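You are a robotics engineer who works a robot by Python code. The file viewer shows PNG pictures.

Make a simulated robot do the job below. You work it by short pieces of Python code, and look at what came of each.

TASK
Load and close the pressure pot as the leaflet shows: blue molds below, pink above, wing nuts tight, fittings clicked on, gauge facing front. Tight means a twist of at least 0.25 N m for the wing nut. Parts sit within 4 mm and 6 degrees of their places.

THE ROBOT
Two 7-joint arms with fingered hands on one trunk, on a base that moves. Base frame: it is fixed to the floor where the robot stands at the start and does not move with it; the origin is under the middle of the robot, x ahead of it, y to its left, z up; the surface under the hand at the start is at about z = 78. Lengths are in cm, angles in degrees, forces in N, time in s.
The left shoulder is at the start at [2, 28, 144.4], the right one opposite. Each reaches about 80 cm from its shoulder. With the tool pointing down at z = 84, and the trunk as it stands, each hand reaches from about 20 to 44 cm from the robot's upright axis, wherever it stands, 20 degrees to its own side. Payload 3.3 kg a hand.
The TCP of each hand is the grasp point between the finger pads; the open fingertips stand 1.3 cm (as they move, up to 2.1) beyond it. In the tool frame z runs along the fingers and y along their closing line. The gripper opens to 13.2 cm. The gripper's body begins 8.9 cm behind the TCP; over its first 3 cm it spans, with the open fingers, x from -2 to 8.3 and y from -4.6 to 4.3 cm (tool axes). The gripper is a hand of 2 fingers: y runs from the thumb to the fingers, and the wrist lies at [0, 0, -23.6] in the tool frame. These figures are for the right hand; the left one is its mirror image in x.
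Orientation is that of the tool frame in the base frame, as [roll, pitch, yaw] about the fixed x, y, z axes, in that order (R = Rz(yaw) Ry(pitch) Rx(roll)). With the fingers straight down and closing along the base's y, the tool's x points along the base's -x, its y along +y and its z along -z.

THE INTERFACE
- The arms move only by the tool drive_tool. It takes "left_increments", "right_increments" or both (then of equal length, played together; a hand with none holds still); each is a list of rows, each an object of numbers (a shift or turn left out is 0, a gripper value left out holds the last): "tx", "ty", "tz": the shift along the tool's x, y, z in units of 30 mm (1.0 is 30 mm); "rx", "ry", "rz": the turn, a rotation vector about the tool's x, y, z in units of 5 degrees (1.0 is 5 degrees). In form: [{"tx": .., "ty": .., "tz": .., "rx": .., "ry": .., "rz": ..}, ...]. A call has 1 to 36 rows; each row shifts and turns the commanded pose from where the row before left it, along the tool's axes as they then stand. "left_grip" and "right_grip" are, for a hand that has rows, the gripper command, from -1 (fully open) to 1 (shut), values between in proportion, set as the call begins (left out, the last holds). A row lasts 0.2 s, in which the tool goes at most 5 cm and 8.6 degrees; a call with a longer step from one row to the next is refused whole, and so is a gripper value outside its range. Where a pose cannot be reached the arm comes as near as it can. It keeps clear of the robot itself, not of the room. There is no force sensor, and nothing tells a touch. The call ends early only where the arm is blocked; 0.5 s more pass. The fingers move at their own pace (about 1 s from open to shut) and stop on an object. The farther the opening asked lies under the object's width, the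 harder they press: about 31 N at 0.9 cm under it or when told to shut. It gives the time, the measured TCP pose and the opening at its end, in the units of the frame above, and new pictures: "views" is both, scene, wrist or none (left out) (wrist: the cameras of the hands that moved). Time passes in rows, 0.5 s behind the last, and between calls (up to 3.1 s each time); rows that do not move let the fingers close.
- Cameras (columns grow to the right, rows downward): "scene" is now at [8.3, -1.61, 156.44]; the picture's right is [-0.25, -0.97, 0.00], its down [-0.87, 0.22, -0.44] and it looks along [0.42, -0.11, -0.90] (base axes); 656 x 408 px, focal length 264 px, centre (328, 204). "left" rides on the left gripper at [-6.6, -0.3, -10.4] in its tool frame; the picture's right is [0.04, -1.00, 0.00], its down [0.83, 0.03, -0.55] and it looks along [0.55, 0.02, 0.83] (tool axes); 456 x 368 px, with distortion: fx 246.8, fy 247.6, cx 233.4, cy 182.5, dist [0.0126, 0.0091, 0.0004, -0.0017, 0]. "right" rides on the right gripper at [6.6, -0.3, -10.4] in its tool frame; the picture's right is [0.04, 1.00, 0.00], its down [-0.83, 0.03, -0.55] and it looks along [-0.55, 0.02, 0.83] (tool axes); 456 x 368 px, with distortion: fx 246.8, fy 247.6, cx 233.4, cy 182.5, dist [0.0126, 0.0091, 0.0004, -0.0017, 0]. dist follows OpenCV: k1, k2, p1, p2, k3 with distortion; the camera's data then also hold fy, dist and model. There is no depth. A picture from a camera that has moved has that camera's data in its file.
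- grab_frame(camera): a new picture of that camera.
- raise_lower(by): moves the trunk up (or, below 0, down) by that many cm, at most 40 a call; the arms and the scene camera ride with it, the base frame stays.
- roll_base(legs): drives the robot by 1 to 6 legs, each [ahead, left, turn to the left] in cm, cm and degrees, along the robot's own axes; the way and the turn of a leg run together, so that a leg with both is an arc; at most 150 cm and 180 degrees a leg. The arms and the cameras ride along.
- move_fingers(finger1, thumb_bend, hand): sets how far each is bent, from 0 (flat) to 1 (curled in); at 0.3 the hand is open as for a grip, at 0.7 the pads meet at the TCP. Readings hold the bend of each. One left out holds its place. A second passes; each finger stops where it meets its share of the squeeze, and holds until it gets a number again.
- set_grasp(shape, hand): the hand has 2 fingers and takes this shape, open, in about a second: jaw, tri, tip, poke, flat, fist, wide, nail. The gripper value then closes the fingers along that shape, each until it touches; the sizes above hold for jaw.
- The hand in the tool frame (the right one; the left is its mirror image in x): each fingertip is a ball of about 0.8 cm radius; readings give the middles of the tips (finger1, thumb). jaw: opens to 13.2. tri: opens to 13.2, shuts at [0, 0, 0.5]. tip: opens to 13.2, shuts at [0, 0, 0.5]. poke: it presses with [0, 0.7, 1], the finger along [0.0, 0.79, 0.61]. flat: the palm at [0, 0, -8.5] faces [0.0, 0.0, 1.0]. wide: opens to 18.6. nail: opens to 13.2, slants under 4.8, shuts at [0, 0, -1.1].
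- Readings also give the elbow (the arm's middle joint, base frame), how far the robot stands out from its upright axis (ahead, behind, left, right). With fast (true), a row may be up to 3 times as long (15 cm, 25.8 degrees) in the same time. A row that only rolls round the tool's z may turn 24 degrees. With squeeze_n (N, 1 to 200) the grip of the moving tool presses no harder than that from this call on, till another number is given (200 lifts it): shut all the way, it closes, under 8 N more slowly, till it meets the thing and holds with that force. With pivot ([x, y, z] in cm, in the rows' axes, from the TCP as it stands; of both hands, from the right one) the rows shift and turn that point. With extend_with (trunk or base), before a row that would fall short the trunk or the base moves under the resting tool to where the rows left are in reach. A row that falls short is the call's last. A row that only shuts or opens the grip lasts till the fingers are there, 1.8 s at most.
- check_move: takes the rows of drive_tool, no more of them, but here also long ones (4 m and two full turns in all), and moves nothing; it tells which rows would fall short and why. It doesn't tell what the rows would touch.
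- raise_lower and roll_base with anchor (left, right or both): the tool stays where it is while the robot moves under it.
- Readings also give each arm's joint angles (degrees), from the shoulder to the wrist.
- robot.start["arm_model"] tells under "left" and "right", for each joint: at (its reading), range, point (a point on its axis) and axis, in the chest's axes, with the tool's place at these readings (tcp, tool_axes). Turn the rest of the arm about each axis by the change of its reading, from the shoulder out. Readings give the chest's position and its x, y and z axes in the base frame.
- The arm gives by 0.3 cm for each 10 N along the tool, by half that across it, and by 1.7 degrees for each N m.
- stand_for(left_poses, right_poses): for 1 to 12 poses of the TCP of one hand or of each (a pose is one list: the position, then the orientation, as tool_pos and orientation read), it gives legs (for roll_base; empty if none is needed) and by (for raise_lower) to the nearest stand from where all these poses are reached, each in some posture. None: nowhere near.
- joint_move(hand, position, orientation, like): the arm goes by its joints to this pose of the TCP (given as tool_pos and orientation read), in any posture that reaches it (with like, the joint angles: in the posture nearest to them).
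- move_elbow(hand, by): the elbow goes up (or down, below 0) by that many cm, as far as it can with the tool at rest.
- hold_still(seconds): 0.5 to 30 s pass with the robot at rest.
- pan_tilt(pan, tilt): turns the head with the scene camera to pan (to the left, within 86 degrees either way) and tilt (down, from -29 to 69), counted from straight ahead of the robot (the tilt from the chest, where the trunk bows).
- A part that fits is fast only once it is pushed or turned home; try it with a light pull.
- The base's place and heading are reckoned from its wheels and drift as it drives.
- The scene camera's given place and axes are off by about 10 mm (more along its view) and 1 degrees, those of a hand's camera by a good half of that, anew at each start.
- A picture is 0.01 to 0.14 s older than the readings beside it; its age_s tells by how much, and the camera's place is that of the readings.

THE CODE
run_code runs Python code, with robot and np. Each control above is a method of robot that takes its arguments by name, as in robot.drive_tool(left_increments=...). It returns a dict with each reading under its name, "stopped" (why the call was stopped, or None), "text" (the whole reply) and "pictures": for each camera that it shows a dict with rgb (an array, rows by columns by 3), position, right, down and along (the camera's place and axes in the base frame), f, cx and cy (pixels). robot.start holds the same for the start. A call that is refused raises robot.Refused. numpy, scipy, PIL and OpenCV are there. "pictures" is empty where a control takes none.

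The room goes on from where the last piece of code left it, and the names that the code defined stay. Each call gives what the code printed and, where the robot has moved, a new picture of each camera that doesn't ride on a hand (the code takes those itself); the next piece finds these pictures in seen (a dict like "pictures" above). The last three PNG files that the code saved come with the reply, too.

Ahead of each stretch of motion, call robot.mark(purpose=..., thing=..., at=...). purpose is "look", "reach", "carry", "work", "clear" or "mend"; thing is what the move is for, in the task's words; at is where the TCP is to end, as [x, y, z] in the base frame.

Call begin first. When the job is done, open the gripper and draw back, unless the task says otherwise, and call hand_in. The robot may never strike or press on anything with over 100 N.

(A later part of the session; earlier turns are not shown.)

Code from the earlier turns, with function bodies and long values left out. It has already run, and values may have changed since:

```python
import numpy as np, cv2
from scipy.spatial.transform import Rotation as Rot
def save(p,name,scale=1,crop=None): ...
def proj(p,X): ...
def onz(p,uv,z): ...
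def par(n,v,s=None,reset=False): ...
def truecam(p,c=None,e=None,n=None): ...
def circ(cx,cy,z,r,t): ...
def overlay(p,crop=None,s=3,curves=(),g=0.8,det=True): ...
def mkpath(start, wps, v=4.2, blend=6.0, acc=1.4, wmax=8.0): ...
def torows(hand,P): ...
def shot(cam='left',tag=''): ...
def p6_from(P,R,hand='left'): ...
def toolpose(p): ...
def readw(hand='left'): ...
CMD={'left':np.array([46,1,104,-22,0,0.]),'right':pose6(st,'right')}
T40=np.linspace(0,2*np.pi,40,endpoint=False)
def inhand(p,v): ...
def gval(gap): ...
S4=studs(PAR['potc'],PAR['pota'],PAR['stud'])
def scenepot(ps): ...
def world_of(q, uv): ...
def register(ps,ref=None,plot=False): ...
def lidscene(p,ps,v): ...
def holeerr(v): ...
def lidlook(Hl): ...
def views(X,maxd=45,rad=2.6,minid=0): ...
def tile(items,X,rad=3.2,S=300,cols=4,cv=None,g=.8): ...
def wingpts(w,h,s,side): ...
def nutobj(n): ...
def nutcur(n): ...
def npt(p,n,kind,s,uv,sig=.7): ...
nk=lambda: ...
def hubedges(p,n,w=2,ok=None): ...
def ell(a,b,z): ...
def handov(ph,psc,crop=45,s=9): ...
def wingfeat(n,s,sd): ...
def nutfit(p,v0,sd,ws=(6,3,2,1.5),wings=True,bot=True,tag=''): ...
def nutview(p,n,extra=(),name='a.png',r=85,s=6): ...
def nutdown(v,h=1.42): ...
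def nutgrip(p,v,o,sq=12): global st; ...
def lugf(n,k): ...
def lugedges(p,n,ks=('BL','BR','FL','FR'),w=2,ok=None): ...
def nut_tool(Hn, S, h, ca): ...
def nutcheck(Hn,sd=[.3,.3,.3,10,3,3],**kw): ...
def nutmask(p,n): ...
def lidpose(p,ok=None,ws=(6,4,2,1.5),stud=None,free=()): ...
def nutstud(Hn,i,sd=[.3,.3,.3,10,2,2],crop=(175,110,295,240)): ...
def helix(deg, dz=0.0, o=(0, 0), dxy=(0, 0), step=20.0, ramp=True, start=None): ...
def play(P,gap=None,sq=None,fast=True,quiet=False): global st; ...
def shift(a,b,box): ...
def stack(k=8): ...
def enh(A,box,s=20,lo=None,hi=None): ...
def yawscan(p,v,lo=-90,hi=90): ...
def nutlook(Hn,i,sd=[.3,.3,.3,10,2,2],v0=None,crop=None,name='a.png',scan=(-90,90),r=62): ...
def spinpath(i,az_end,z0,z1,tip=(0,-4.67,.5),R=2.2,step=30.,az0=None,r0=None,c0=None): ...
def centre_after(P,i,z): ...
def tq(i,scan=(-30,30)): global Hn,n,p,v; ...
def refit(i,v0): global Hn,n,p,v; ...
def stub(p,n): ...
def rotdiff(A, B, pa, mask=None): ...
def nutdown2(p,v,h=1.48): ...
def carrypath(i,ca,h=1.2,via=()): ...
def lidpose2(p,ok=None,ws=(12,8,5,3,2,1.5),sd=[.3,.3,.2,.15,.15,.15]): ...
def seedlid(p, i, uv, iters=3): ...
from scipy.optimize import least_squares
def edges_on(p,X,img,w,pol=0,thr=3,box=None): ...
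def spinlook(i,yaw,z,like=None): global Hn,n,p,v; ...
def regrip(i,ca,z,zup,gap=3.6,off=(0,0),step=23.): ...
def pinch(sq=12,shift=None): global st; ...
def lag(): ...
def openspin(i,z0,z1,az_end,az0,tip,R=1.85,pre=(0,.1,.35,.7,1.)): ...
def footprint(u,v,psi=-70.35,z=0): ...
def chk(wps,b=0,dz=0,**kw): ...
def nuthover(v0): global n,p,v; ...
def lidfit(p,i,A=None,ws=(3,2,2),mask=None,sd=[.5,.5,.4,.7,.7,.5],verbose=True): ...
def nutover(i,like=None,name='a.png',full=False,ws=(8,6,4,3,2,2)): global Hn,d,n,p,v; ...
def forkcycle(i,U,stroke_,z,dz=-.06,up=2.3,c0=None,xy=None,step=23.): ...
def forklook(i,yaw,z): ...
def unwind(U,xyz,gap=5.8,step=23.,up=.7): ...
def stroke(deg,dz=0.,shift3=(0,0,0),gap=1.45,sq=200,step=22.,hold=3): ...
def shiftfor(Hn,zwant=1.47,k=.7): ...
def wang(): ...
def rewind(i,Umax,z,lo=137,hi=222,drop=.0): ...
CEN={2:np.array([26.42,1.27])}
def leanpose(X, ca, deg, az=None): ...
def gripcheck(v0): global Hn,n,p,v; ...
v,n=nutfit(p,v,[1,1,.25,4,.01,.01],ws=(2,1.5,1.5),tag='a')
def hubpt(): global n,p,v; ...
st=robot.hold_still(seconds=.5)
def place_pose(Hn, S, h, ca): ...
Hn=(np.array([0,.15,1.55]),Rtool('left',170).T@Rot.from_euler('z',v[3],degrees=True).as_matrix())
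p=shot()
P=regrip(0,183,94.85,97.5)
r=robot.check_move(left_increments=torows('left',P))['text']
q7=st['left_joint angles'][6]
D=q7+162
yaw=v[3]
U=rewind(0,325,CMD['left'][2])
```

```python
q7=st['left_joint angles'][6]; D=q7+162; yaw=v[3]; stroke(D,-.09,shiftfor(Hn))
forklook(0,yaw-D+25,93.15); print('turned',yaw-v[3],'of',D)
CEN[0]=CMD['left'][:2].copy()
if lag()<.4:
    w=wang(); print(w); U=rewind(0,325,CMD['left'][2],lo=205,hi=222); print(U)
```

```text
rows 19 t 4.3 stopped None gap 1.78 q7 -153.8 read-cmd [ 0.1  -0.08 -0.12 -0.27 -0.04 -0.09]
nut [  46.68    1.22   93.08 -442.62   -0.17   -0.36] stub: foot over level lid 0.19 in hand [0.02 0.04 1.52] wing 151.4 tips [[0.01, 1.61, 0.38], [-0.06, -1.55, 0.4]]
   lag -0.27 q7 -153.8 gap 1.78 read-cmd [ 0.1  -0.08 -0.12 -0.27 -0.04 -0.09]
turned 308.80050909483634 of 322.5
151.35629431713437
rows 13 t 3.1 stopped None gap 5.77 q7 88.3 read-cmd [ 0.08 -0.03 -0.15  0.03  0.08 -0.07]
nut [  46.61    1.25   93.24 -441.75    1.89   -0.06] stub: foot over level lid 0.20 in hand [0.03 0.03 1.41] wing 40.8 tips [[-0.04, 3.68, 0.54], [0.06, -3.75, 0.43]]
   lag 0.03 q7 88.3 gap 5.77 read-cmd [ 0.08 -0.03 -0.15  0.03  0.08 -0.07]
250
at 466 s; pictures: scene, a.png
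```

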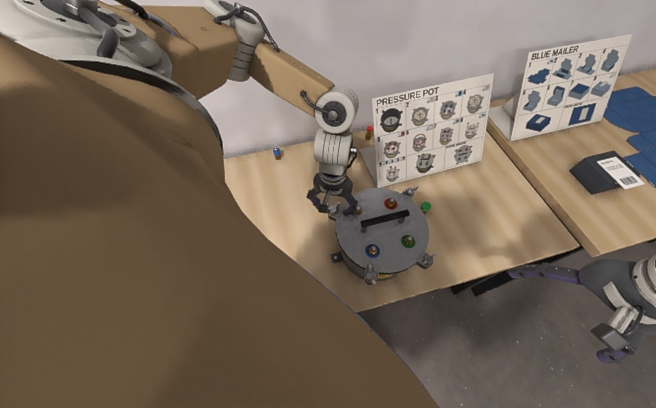

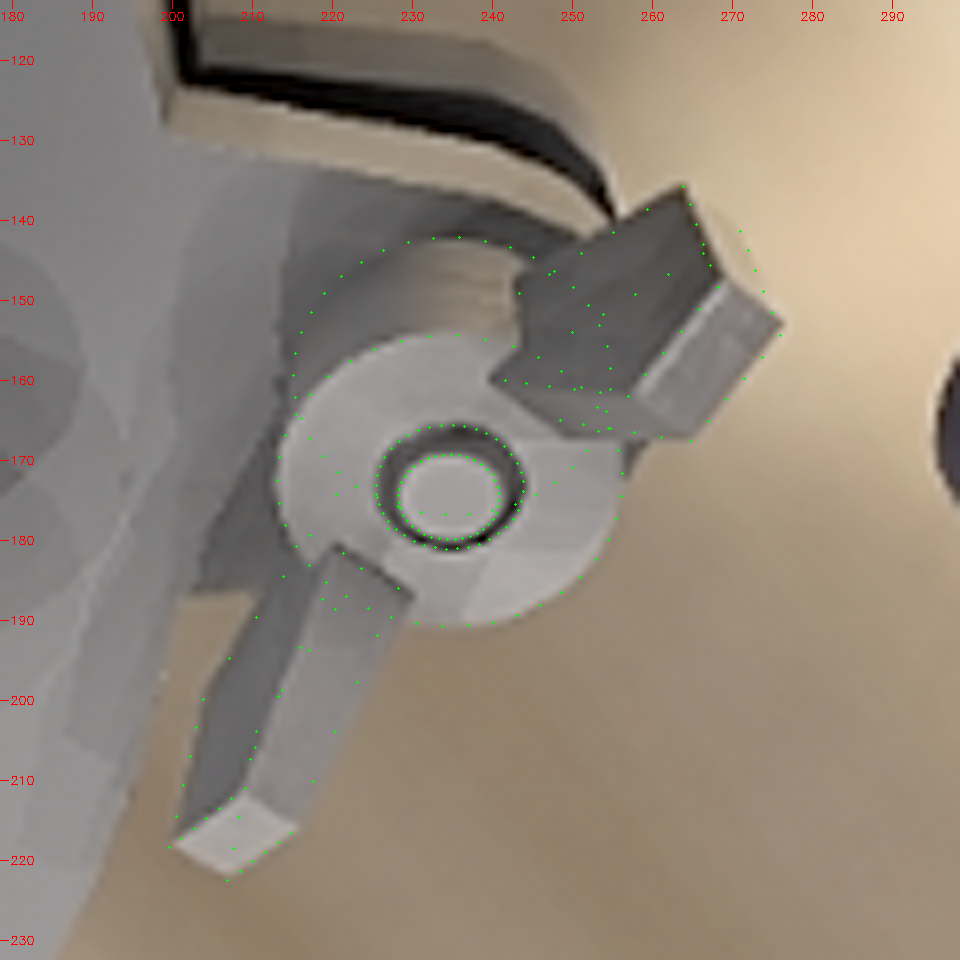

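```python
D=165; yaw=v[3]; stroke(D,-.03,shiftfor(Hn,1.5),step=20)
forklook(0,yaw-D+40,93.1); print('turned',yaw-v[3],'of',D)
```

```text
rows 13 t 3.1 stopped None gap 1.76 q7 -71.8 read-cmd [ 0.13 -0.07 -0.09 -0.27 -0.22 -0.23]
nut [  46.59    1.27   93.11 -586.32   -1.12   -0.94] stub: foot over level lid 0.34 in hand [ 0.03 -0.06  1.65] wing 20.2 tips [[0.06, 1.38, 0.39], [0.0, -1.62, 0.43]]
   lag -0.27 q7 -71.8 gap 1.76 read-cmd [ 0.13 -0.07 -0.09 -0.27 -0.22 -0.23]
turned 144.57272883743053 of 165
at 469 s; pictures: scene, a.png
```

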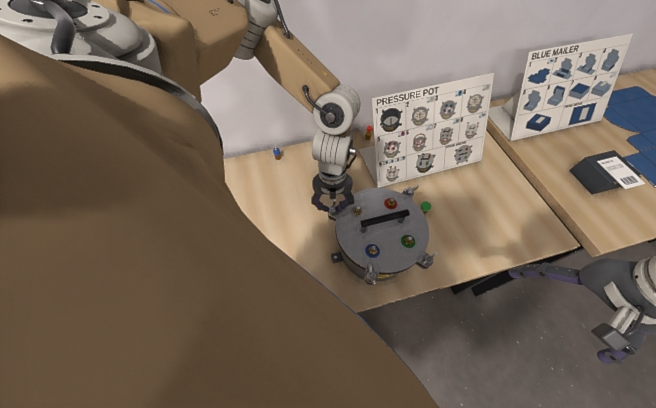

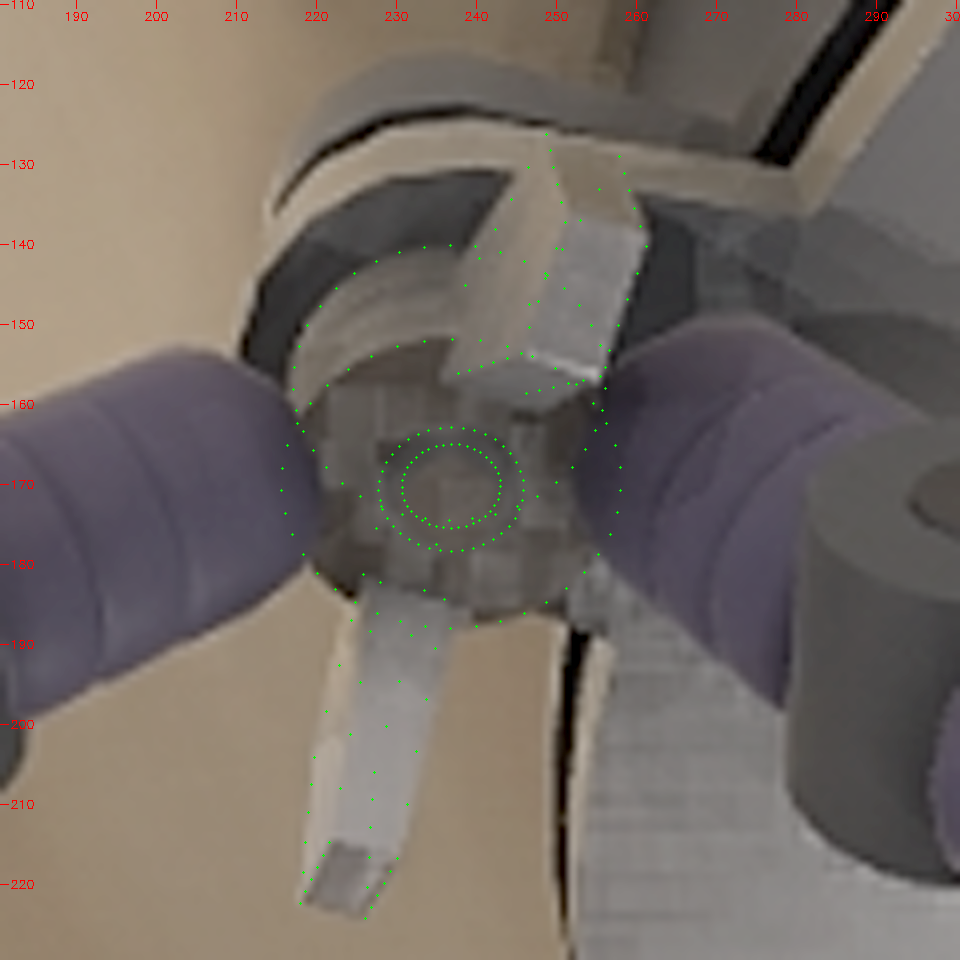

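```python
D=90; yaw=v[3]; play(helix(-D,-.02,step=18))
forklook(0,yaw-D+30,93.05); print('turned',yaw-v[3],'of',D)
```

```text
rows 6 t 1.6 stopped None gap 1.77 q7 -159.2 read-cmd [ 0.09 -0.03 -0.08 -0.67 -0.04  0.36]
nut [  46.63    1.26   93.05 -676.36   -0.85    1.61] stub: foot over level lid 0.15 in hand [0.02 0.02 1.61] wing 19.8 tips [[0.0, 1.52, 0.46], [0.03, -1.52, 0.41]]
   lag -0.67 q7 -159.2 gap 1.77 read-cmd [ 0.09 -0.03 -0.08 -0.67 -0.04  0.36]
turned 90.03991183683661 of 90
at 471 s; pictures: scene, a.png
```

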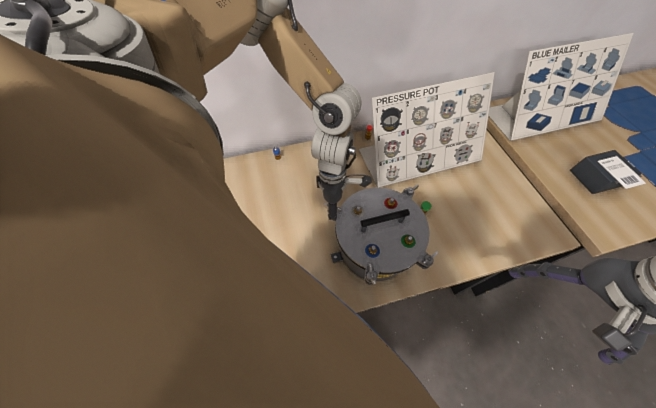

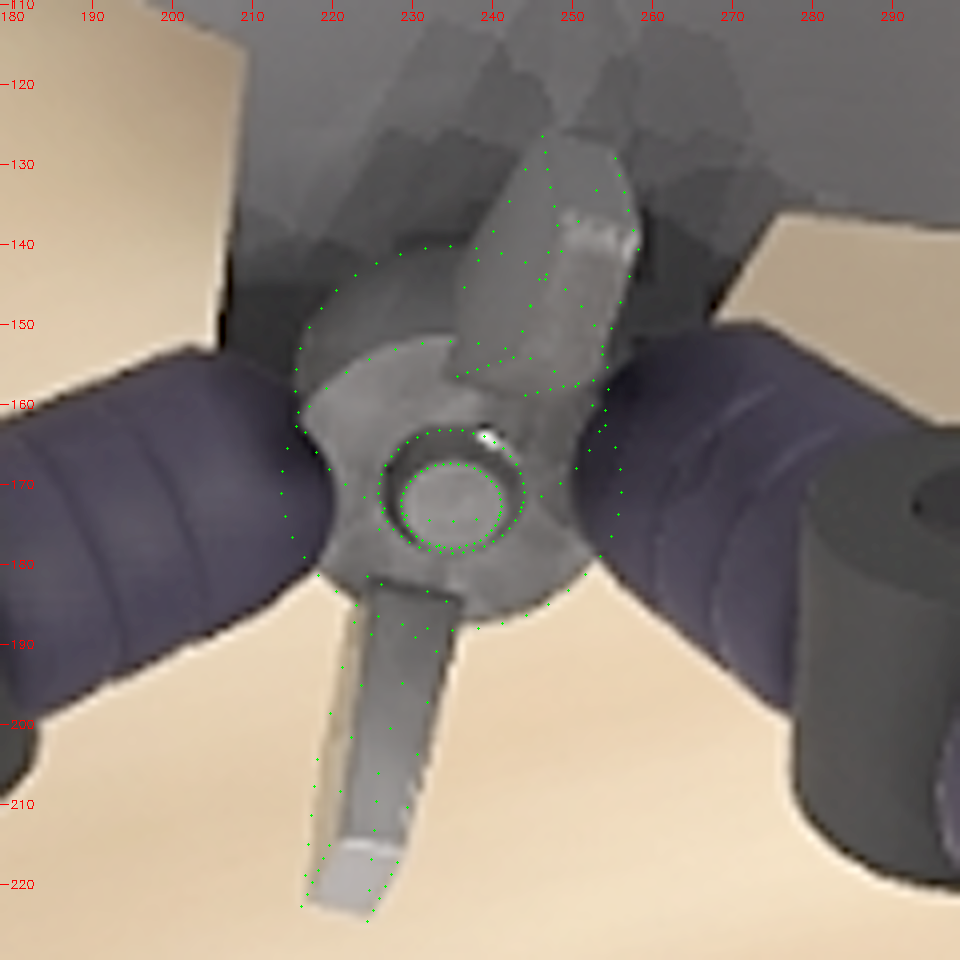

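```python
CEN[0]=CMD['left'][:2].copy(); U=rewind(0,230,CMD['left'][2]-.05,lo=205,hi=222); print(U)
D=110; yaw=v[3]; stroke(D,-.02,shiftfor(Hn,1.5),step=18)
forklook(0,yaw-D+45,93.05); print('turned',yaw-v[3],'of',D)
```

```text
rows 11 t 2.7 stopped None gap 5.8 q7 37.3 read-cmd [ 0.12 -0.1  -0.05  0.13  0.4  -0.03]
nut [  46.58    1.23   93.16 -675.88    0.38   -0.92] stub: foot over level lid 0.14 in hand [0.13 0.05 1.59] wing -137.9 tips [[-0.01, 3.73, 0.57], [-0.04, -3.71, 0.44]]
   lag 0.13 q7 37.3 gap 5.8 read-cmd [ 0.12 -0.1  -0.05  0.13  0.4  -0.03]
202
rows 11 t 2.6 stopped None gap 1.74 q7 -70.1 read-cmd [ 0.04 -0.12 -0.06 -0.27  0.31 -0.03]
nut [  46.6     1.13   93.68 -727.77   -1.44    0.19] stub: foot over level lid 0.71 in hand [ 0.01 -0.11  0.99] wing 163.6 tips [[0.05, 1.63, 0.39], [-0.09, -1.54, 0.36]]
   lag -0.27 q7 -70.1 gap 1.74 read-cmd [ 0.04 -0.12 -0.06 -0.27  0.31 -0.03]
turned 51.883704145580964 of 110
at 476 s; pictures: scene, a.png
```

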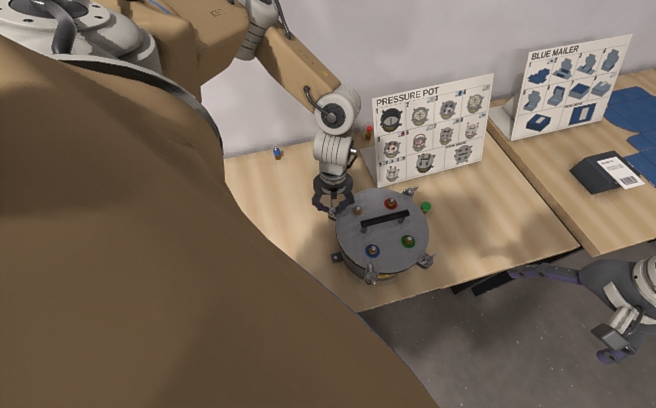

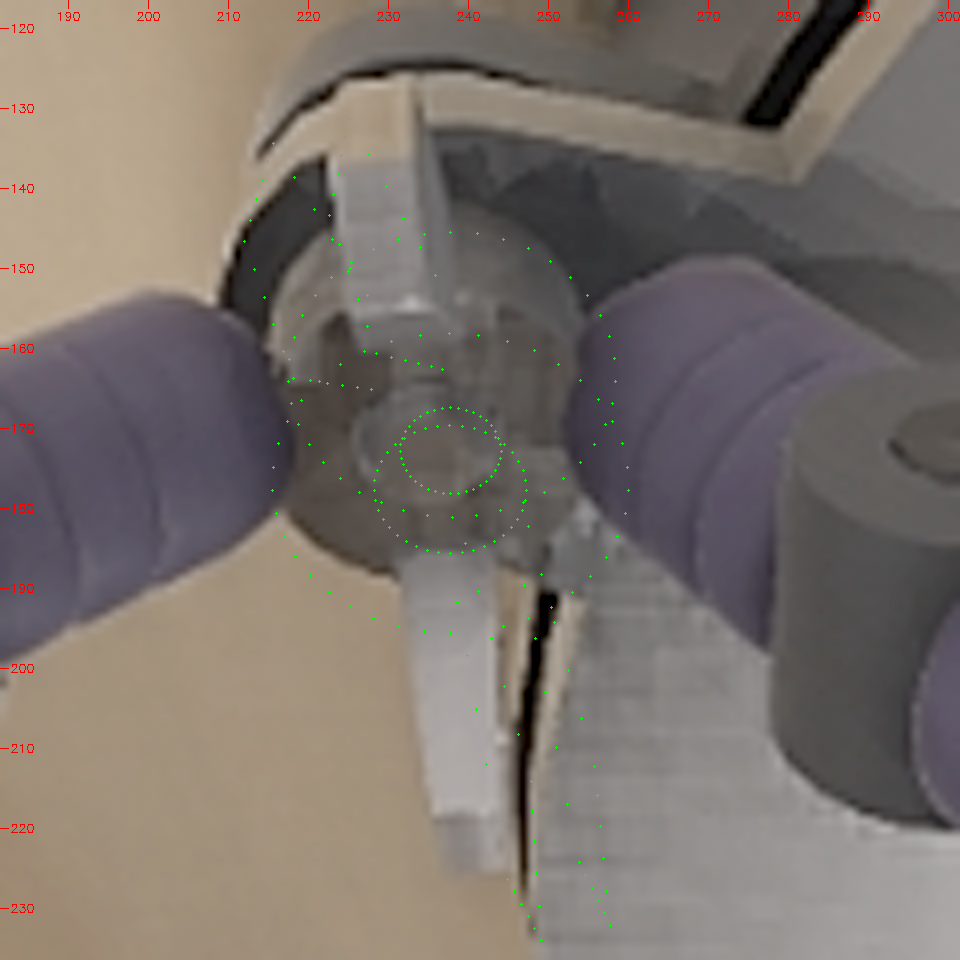

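```python
def wlook(i,wexp,rng=45):
    global p,v,n,Hn
    p=shot(); P_,R_=toolpose(p); ca=p6_from(P_,R_)[3]; v=np.r_[P_+R_@[0,0,1.55],ca-wexp+180,0,0]
    v[3]=yawscan(p,v,-rng,rng)[0]
    try:
        v,n=nutfit(p,v,[.12,.12,.1,4,.3,.3],ws=(2.5,2,1.5)); v[3]=yawscan(p,v,-8,8)[0]; v,n=nutfit(p,v,[.12,.12,.1,2,.3,.3],ws=(1.5,1.5),tag='a')
    except Exception as e: print('fit',e); n='ntx'; par(n,v,np.ones(6),reset=True)
    Hn=inhand(p,v); print('yaw %.1f w %.1f'%(v[3]%180,wang()),'in hand',Hn[0],'lag %.2f'%lag(),'q7',st['left_joint angles'][6],'gap',st['left_finger_gap'],'tips',st['left_fingertips'],'read-cmd',readw()-CMD['left'])
    save(overlay(p,(175,110,295,235),8,curves=nutcur(n),g=.7,det=False),'a.png')
wlook(0,172)
play(helix(-55,0,step=14)); wlook(0,130,30)
```

```text
yaw 162.4 w 173.4 in hand [0.06 0.01 1.59] lag -0.27 q7 -70.1 gap 1.74 tips [[0.05, 1.63, 0.39], [-0.09, -1.54, 0.36]] read-cmd [ 0.04 -0.12 -0.06 -0.27  0.31 -0.03]
rows 5 t 1.4 stopped None gap 1.74 q7 -123.2 read-cmd [ 0.03 -0.13 -0.05 -0.27 -0.18 -0.14]
yaw 158.2 w 122.5 in hand [0.08 0.   1.64] lag -0.27 q7 -123.2 gap 1.74 tips [[0.03, 1.52, 0.33], [-0.09, -1.54, 0.36]] read-cmd [ 0.03 -0.13 -0.05 -0.27 -0.18 -0.14]
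at 478 s; pictures: scene, a.png
```

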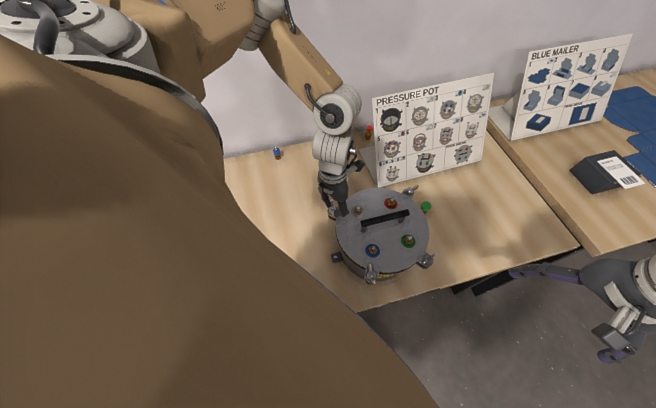

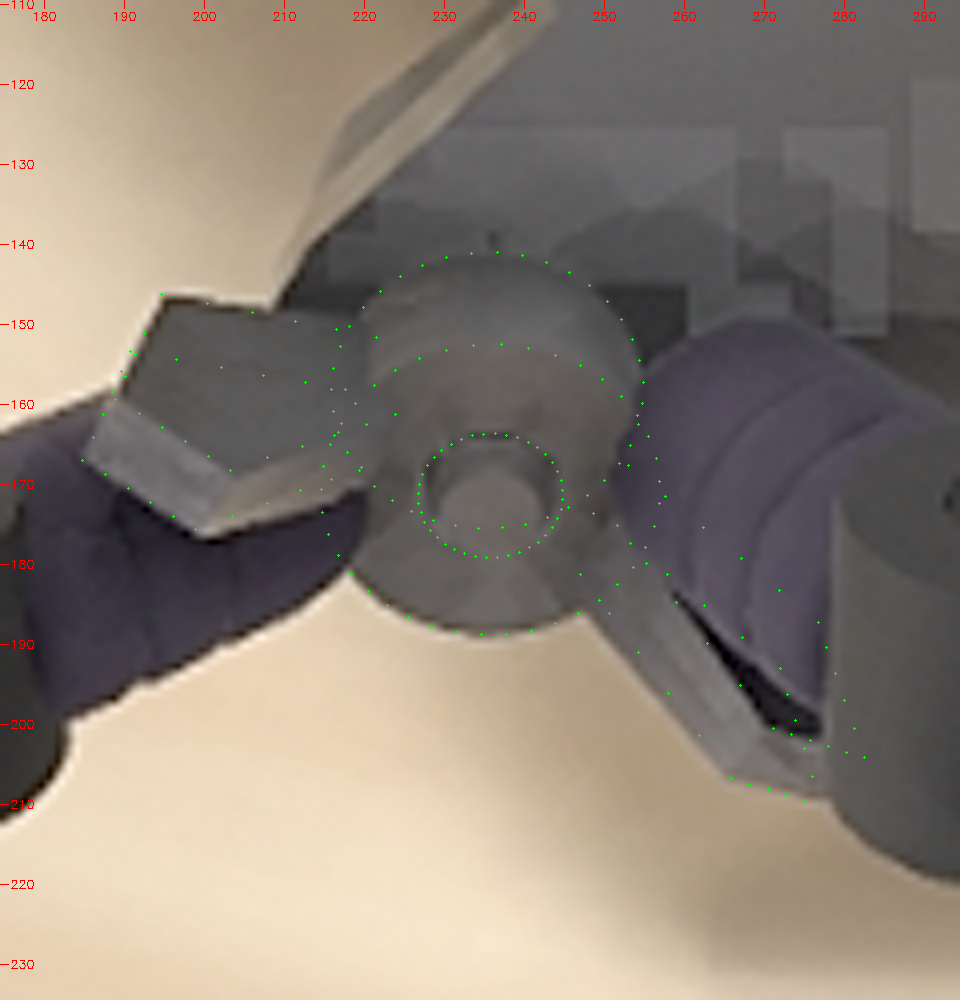

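```python
lag0=lag(); 
for k in range(3):
    play(helix(-12,0,step=6,ramp=False),quiet=True); wlook(0,118,15)
    if lag()-lag0>.85 or wang()<110 or np.abs((readw()-CMD['left'])[:2]).max()>.5 or st['left_joint angles'][6]<-157: break
```

```text
yaw 148.2 w 120.9 in hand [ 0.01 -0.01  1.61] lag 0.03 q7 -135.1 gap 1.71 tips [[-0.02, 1.41, 0.42], [0.09, -1.48, 0.39]] read-cmd [ 0.04 -0.11 -0.03  0.03 -0.1  -0.1 ]
yaw 138.0 w 119.3 in hand [0.05 0.02 1.63] lag 0.33 q7 -146.6 gap 1.72 tips [[-0.02, 1.41, 0.42], [0.09, -1.48, 0.39]] read-cmd [ 0.02 -0.09 -0.07  0.33 -0.02 -0.1 ]
yaw 127.2 w 118.4 in hand [0.05 0.02 1.63] lag 0.43 q7 -158.4 gap 1.73 tips [[-0.04, 1.49, 0.41], [0.09, -1.48, 0.39]] read-cmd [ 0.02 -0.1  -0.08  0.43 -0.14  0.17]
at 480 s; pictures: scene, a.png
```

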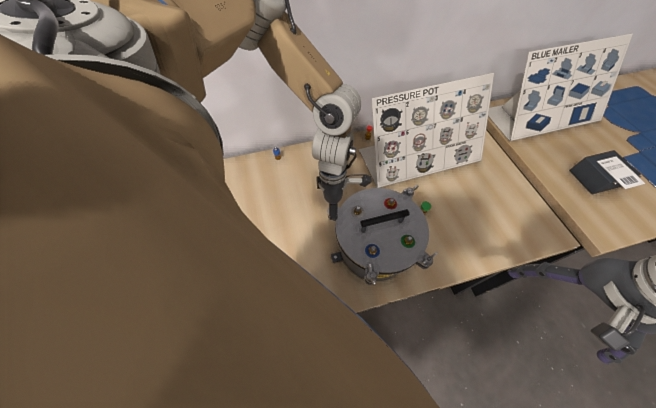

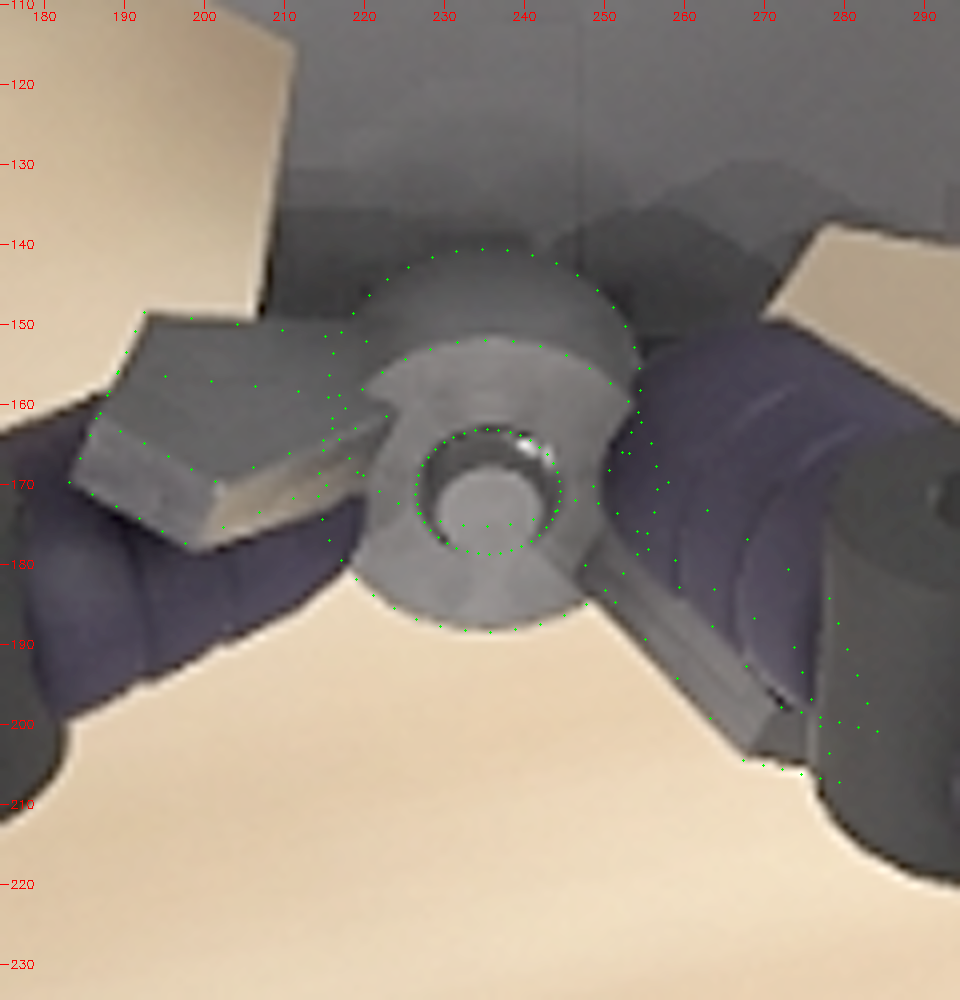

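```python
play(helix(-9,0,step=5,ramp=False),quiet=True); wlook(0,118,15)
def release(gap=4.2):
    global st
    y0=readw()[3]; q0=st['left_joint angles'][6]; pB=shot(); AB=stack(3)
    st=robot.drive_tool(left_increments=[{}],left_grip=gval(gap),squeeze_n=200)
    AC=stack(3); a,b=rotdiff(AB,AC,pB); q=truecam(pB)
    # turn about the tool's axis that best explains the flow (with small free shifts), background taken at table height
    X=np.array([onz(q,u,85.) for u in a]); P_,R_=toolpose(pB)
    def f(x): Rr=Rot.from_rotvec(np.radians(x[:3])).as_matrix(); return (proj(q,(X-P_-x[3:])@Rr+P_)-b).ravel()
    r=least_squares(lambda x:np.r_[f(x)/.2,x[:2]/.2,x[3:]/.15],np.zeros(6),loss='soft_l1')
    s=(y0-readw()[3]+180)%360-180; print('spring-back: reading %.2f, joint 7 %.2f, picture %.2f deg -> about %.2f N m'%(s,q0-st['left_joint angles'][6],-r.x[2],-r.x[2]/1.7),r.x)
robot.mark(purpose='clear',thing='wing nut',at=[46.5,1.3,99.5])
release()
```

```text
yaw 118.8 w 117.6 in hand [0.04 0.01 1.55] lag 0.43 q7 -167.0 gap 1.83 tips [[-0.04, 1.49, 0.41], [0.09, -1.48, 0.39]] read-cmd [ 0.09 -0.07 -0.06  0.43 -0.33 -0.14]
spring-back: reading 0.80, joint 7 0.70, picture 0.59 deg -> about 0.35 N m [ 0.12  0.02 -0.59  0.08  0.11  0.04]
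at 483 s; pictures: scene, a.png
```

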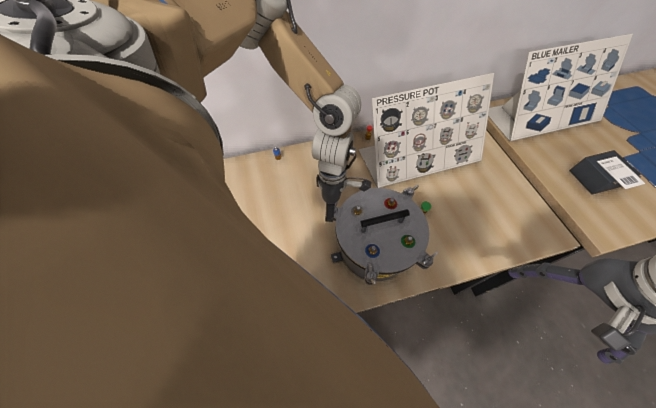

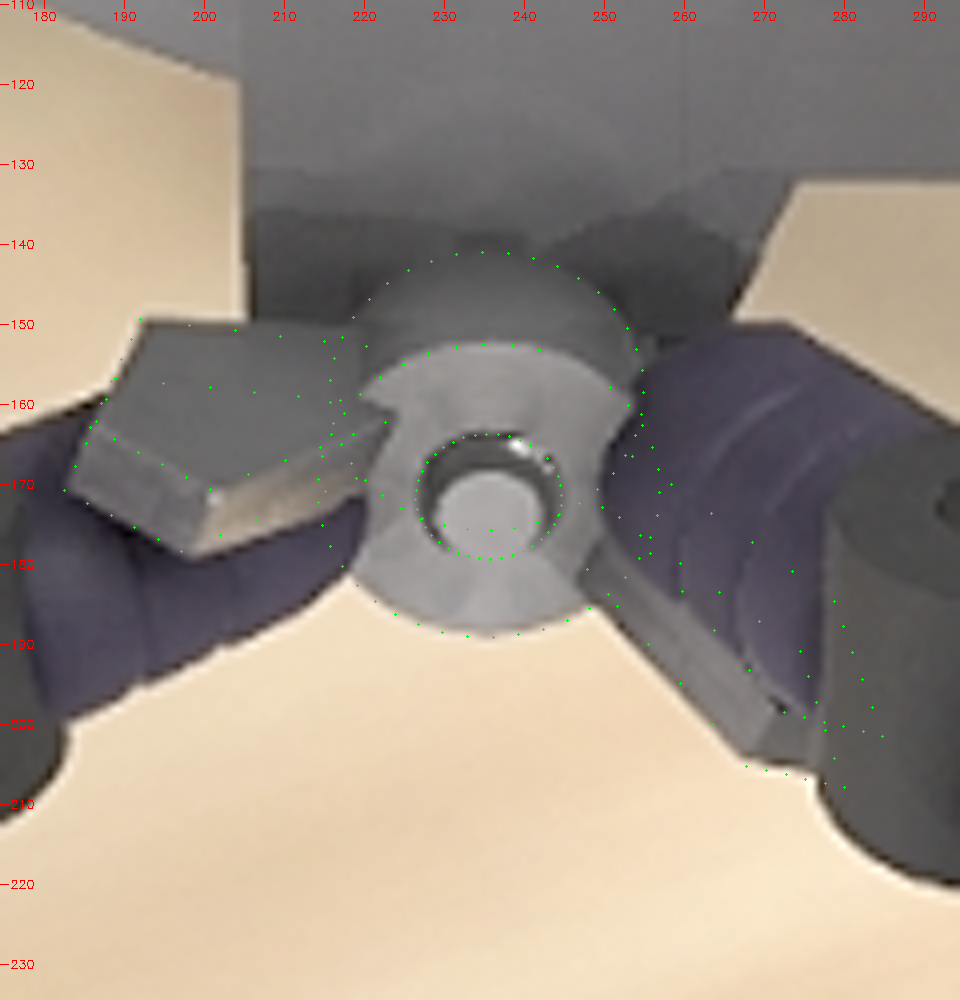

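```python
robot.mark(purpose='work',thing='wing nut',at=[46.5,1.3,float(CMD['left'][2])])
CEN[0]=CMD['left'][:2].copy(); unwind(200,[*CEN[0],CMD['left'][2]-.03]); wlook(0,138,20); print('free lag',lag())
stroke(36,0,shiftfor(Hn,1.5),gap=1.3,step=10); wlook(0,118,15)
```

```text
rows 10 t 2.6 stopped None gap 5.87 q7 26.9 read-cmd [ 0.03 -0.06 -0.05  0.03  0.12  0.07]
yaw 118.9 w 137.3 in hand [0.03 0.02 1.58] lag 0.03 q7 26.9 gap 5.87 tips [[0.05, 3.69, 0.57], [0.08, -3.67, 0.55]] read-cmd [ 0.03 -0.06 -0.05  0.03  0.12  0.07]
free lag 0.029531446408896045
rows 8 t 2.0 stopped None gap 1.73 q7 -7.7 read-cmd [ 0.08 -0.15 -0.09  0.63  0.22  0.05]
yaw 104.9 w 115.9 in hand [0.1  0.19 1.62] lag 0.63 q7 -7.7 gap 1.73 tips [[0.03, 1.7, 0.38], [-0.03, -1.49, 0.46]] read-cmd [ 0.08 -0.15 -0.09  0.63  0.22  0.05]
at 487 s; pictures: scene, a.png
```

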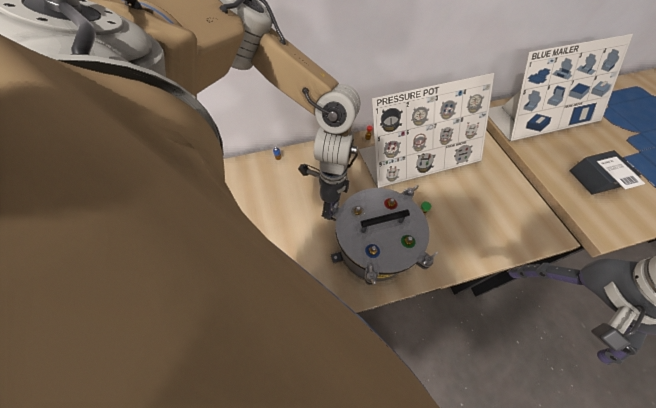

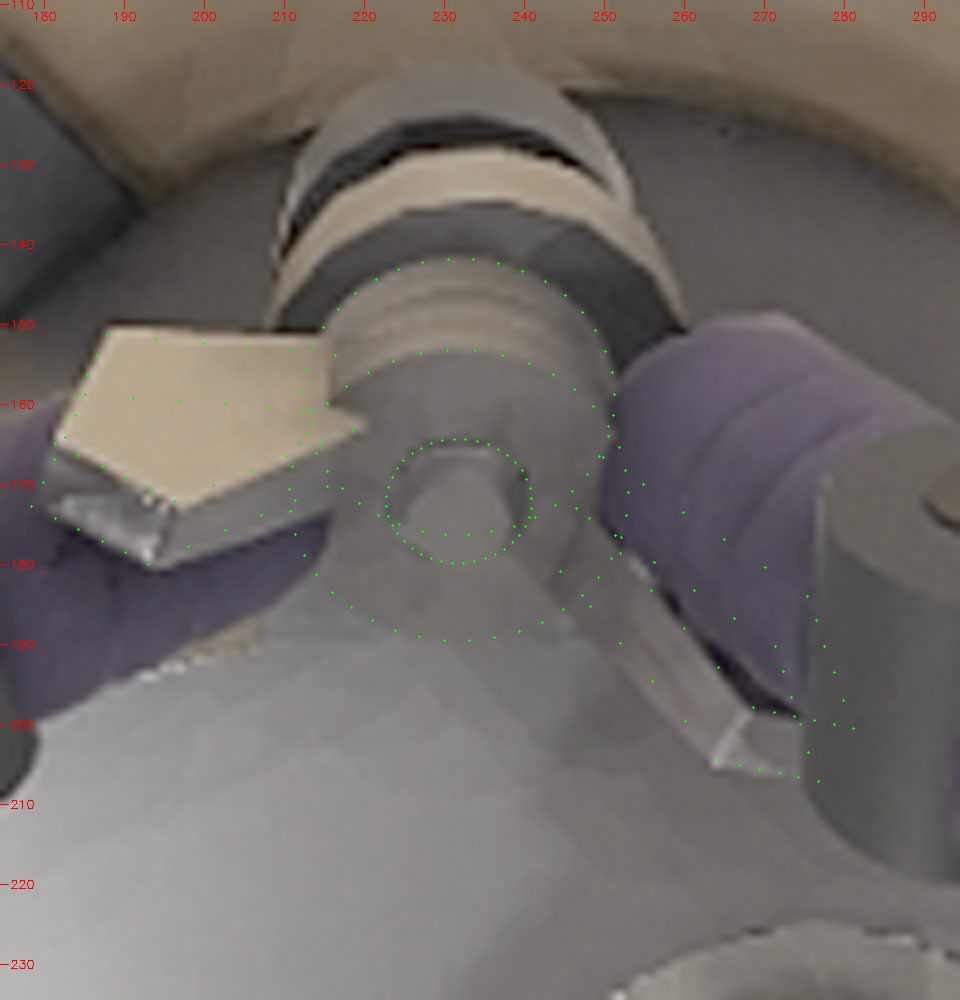

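```python
play(helix(-12,0,step=6,ramp=False),quiet=True); wlook(0,115,15)
robot.mark(purpose='clear',thing='wing nut',at=[46.5,1.3,100.5])
release(4.4); wlook(0,115,15)
```

```text
yaw 92.9 w 116.0 in hand [0.08 0.18 1.56] lag 0.73 q7 -19.1 gap 1.66 tips [[0.03, 1.7, 0.38], [-0.01, -1.51, 0.48]] read-cmd [ 0.06 -0.16 -0.07  0.73 -0.08 -0.27]
spring-back: reading 0.80, joint 7 0.90, picture 0.99 deg -> about 0.58 N m [ 0.16  0.01 -0.99 -0.09  0.    0.04]
yaw 93.5 w 114.4 in hand [0.03 0.11 1.52] lag -0.07 q7 -20.0 gap 4.38 tips [[-0.02, 3.03, 0.49], [0.04, -3.09, 0.55]] read-cmd [ 0.09 -0.02  0.05 -0.07  0.01 -0.22]
at 489 s; pictures: scene, a.png
```

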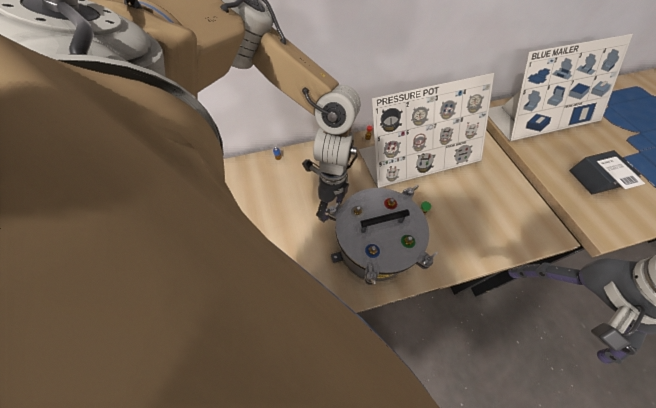

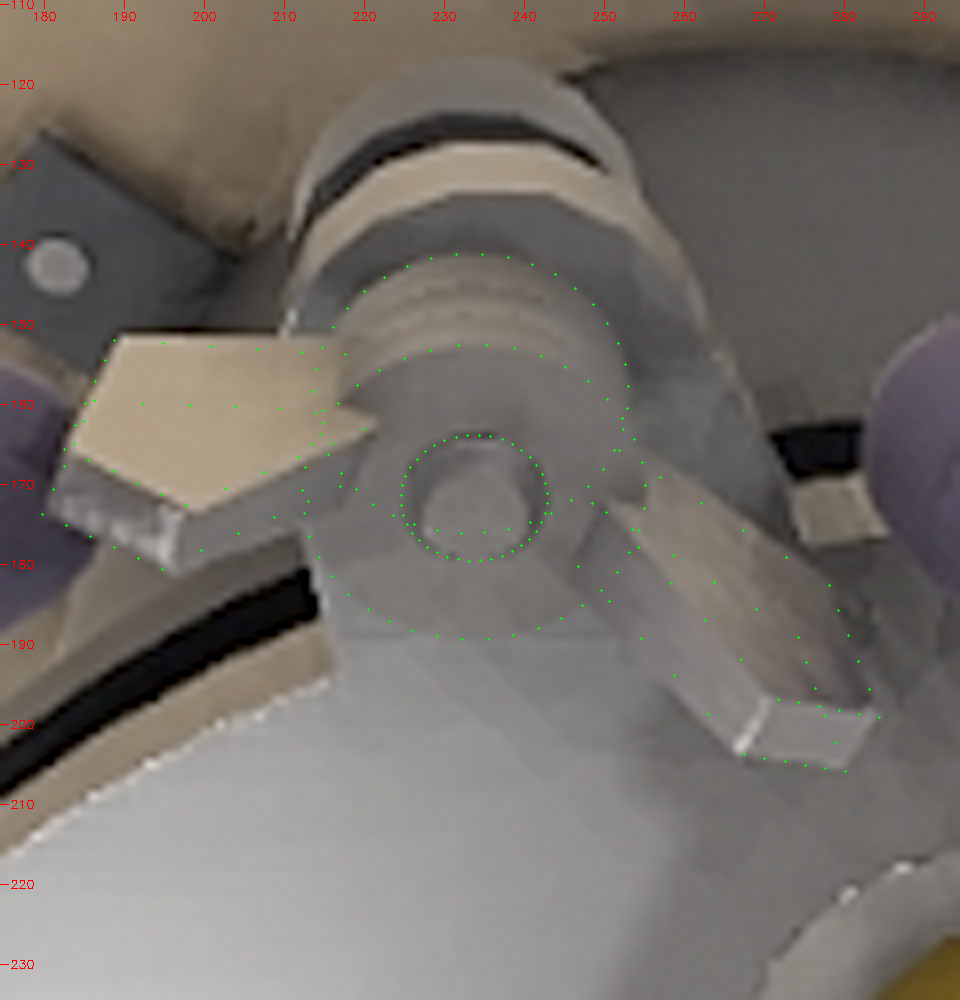

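```python
def hop(i,ca,z,zc=101.,off=(0,0),gap=4.4,via=None):
    c=CMD['left'].copy(); e=np.r_[S4[i][:2]+off,z,ca,0,0]; dxy=e[:2]-c[:2]; U=ca-c[3]
    wps=[np.r_[c[:2],c[2]+3.2,c[3]+.03*U,0,0],np.r_[c[:2]+.18*dxy,zc,c[3]+.22*U,0,0]]+([] if via is None else [np.r_[via,zc,c[3]+.5*U,0,0]])+[np.r_[c[:2]+.85*dxy,zc,c[3]+.88*U,0,0],np.r_[e[:2],z+3.4,ca,0,0],(e,1.6)]
    P=mkpath(c,wps,v=4.2,blend=1.5,wmax=20); r=robot.check_move(left_increments=torows('left',P))['text']; assert 'every row' in r,r
    robot.mark(purpose='reach',thing='wing nut',at=[float(x) for x in e[:3]]); play(P,gap=gap,sq=200); return P
P=hop(3,137,94.68,off=(-.05,0)); print(np.round(P,1))
forklook(3,96.7,93.2); print(st['left_joint angles'])
```

```text
rows 12 t 3.4 stopped None gap 4.34 q7 100.5 read-cmd [ 0.02 -0.01 -0.1  -0.17 -0.07 -0.07]
[[ 46.5   1.3  94.5  28.1   0.    0. ]
 [ 46.5   1.3  95.6  29.2   0.    0. ]
 [ 46.2   1.1  97.7  33.    0.    0. ]
 [ 43.8  -0.4  99.8  44.8   0.    0. ]
 [ 40.8  -2.3 101.   59.7   0.    0. ]
 [ 37.5  -4.4 101.   75.1   0.    0. ]
 [ 34.2  -6.5 101.   90.5   0.    0. ]
 [ 30.9  -8.6 101.  106.    0.    0. ]
 [ 27.6 -10.6 100.9 121.3   0.    0. ]
 [ 24.9 -12.3  99.2 132.1   0.    0. ]
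 [ 23.7 -13.1  97.2 136.8   0.    0. ]
 [ 23.6 -13.2  95.6 137.    0.    0. ]
 [ 23.6 -13.2  94.7 137.    0.    0. ]]
nut [ 23.68 -13.07  93.22  99.23   1.9    0.68] stub: foot over level lid 0.22 in hand [-0.13 -0.04  1.54] wing -142.6 tips [[-0.02, 3.03, 0.49], [0.04, -3.09, 0.55]]
   lag -0.17 q7 100.5 gap 4.34 read-cmd [ 0.02 -0.01 -0.1  -0.17 -0.07 -0.07]
[71.3, -1.5, -108.0, 59.2, -65.6, -7.7, 100.5]
at 493 s; pictures: scene, a.png
```

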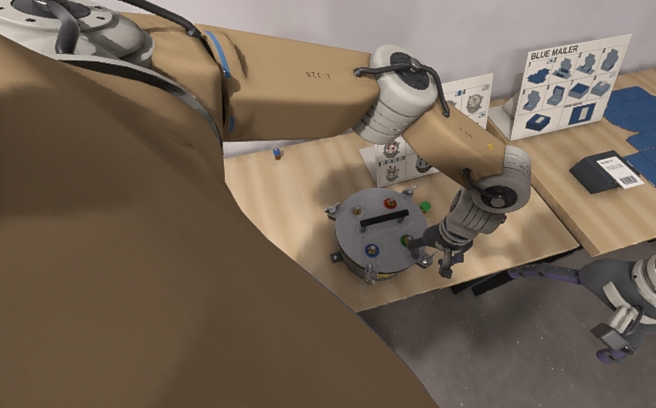

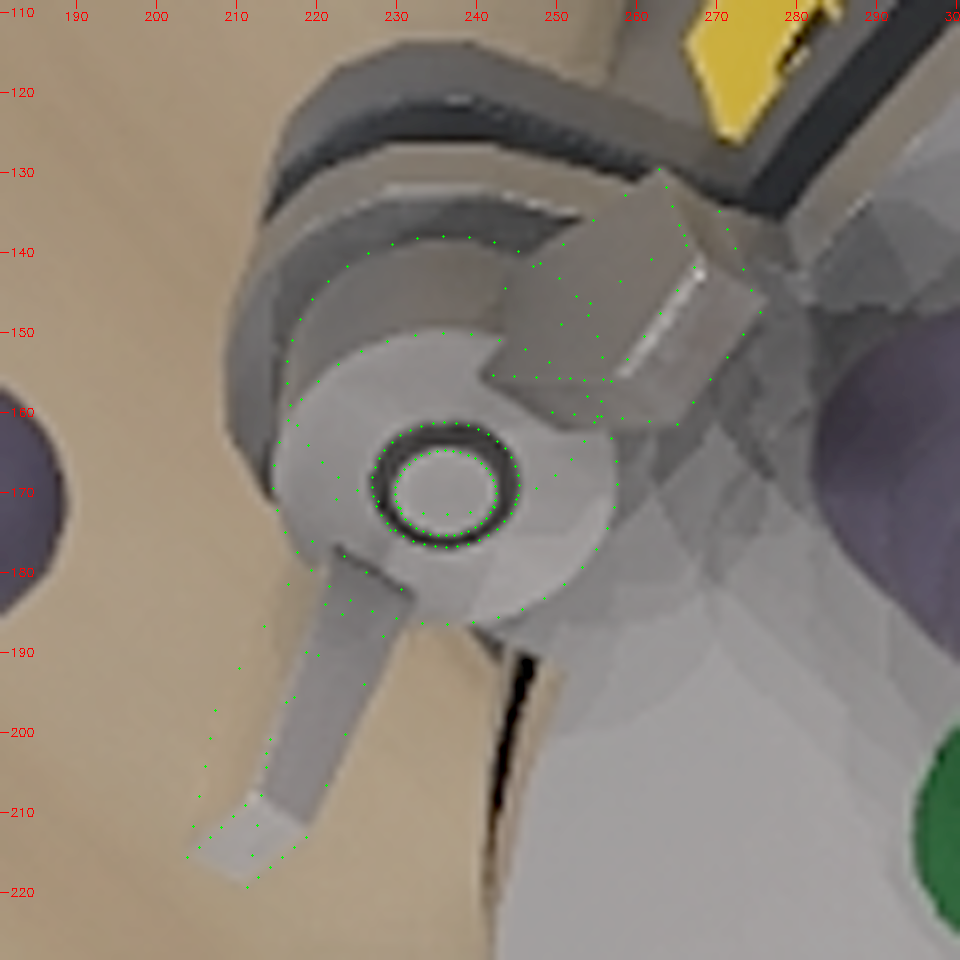

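```python
robot.mark(purpose='work',thing='wing nut',at=[float(S4[3][0]),float(S4[3][1]),94.6])
D=215; yaw=v[3]; stroke(D,-.06,shiftfor(Hn,1.5),step=21); wlook(3,185,60)
w=wang(); q7=st['left_joint angles'][6]; print(w,q7)
```

```text
rows 15 t 3.6 stopped None gap 1.66 q7 -101.8 read-cmd [-0.08 -0.07 -0.06 -0.67  0.12 -0.08]
yaw 83.6 w 17.6 in hand [0.07 0.07 1.41] lag -0.67 q7 -101.8 gap 1.66 tips [[-0.01, 1.58, 0.48], [0.02, -1.57, 0.46]] read-cmd [-0.08 -0.07 -0.06 -0.67  0.12 -0.08]
17.614853616873916 -101.8
at 496 s; pictures: scene, a.png
```

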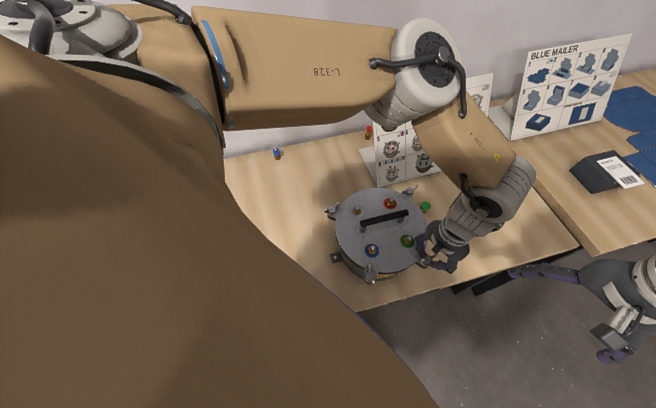

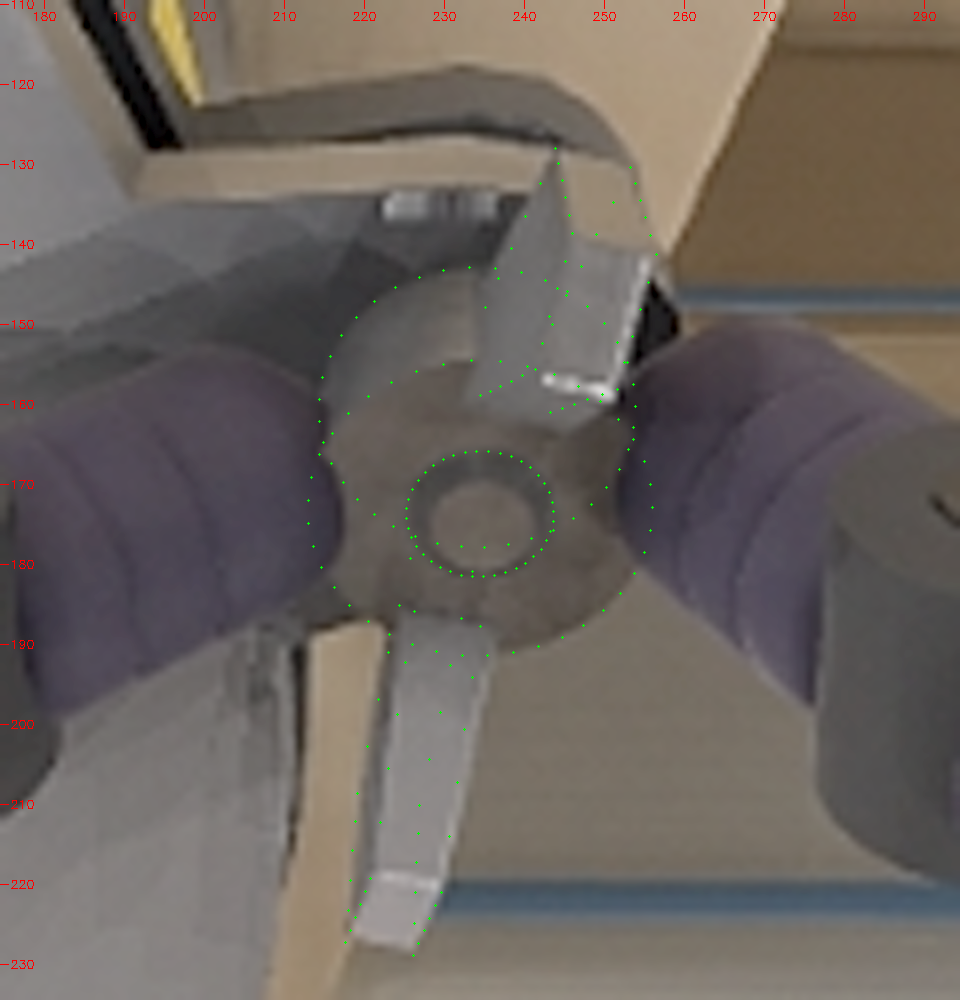

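```python
play(helix(-62,-.02,step=18)); wlook(3,185,60); w=wang()
if (w-110)%180+110>160:
    CEN[3]=CMD['left'][:2].copy(); U=rewind(3,290,CMD['left'][2],lo=205,hi=222); print(U)
    D=112; stroke(D,-.02,shiftfor(Hn,1.5),gap=1.3,step=18); wlook(3,165,55)
```

```text
rows 5 t 1.4 stopped None gap 1.26 q7 -156.0 read-cmd [ 0.1   0.08 -0.02 -0.17  0.2  -0.09]
yaw 41.0 w 178.7 in hand [-0.15  0.11  1.44] lag -0.17 q7 -156.0 gap 1.26 tips [[0.0, 1.41, 0.44], [0.02, -1.32, 0.41]] read-cmd [ 0.1   0.08 -0.02 -0.17  0.2  -0.09]
rows 11 t 2.6 stopped None gap 5.77 q7 31.7 read-cmd [ 0.04  0.06 -0.04  0.13  0.11  0.09]
nut [  23.76  -13.08   93.15 -138.81    0.04   -0.28] stub: foot over level lid 0.16 in hand [0.08 0.06 1.42] wing 41.9 tips [[-0.02, 3.63, 0.51], [0.06, -3.77, 0.41]]
   lag 0.13 q7 31.7 gap 5.77 read-cmd [ 0.04  0.06 -0.04  0.13  0.11  0.09]
223
rows 11 t 2.6 stopped None gap 1.84 q7 -65.7 read-cmd [ 0.07  0.14 -0.02 -0.17  0.17 -0.1 ]
yaw 131.3 w 19.4 in hand [ 0.06 -0.07  1.45] lag -0.17 q7 -65.7 gap 1.84 tips [[0.02, 1.36, 0.43], [0.04, -1.59, 0.37]] read-cmd [ 0.07  0.14 -0.02 -0.17  0.17 -0.1 ]
at 503 s; pictures: scene, a.png
```

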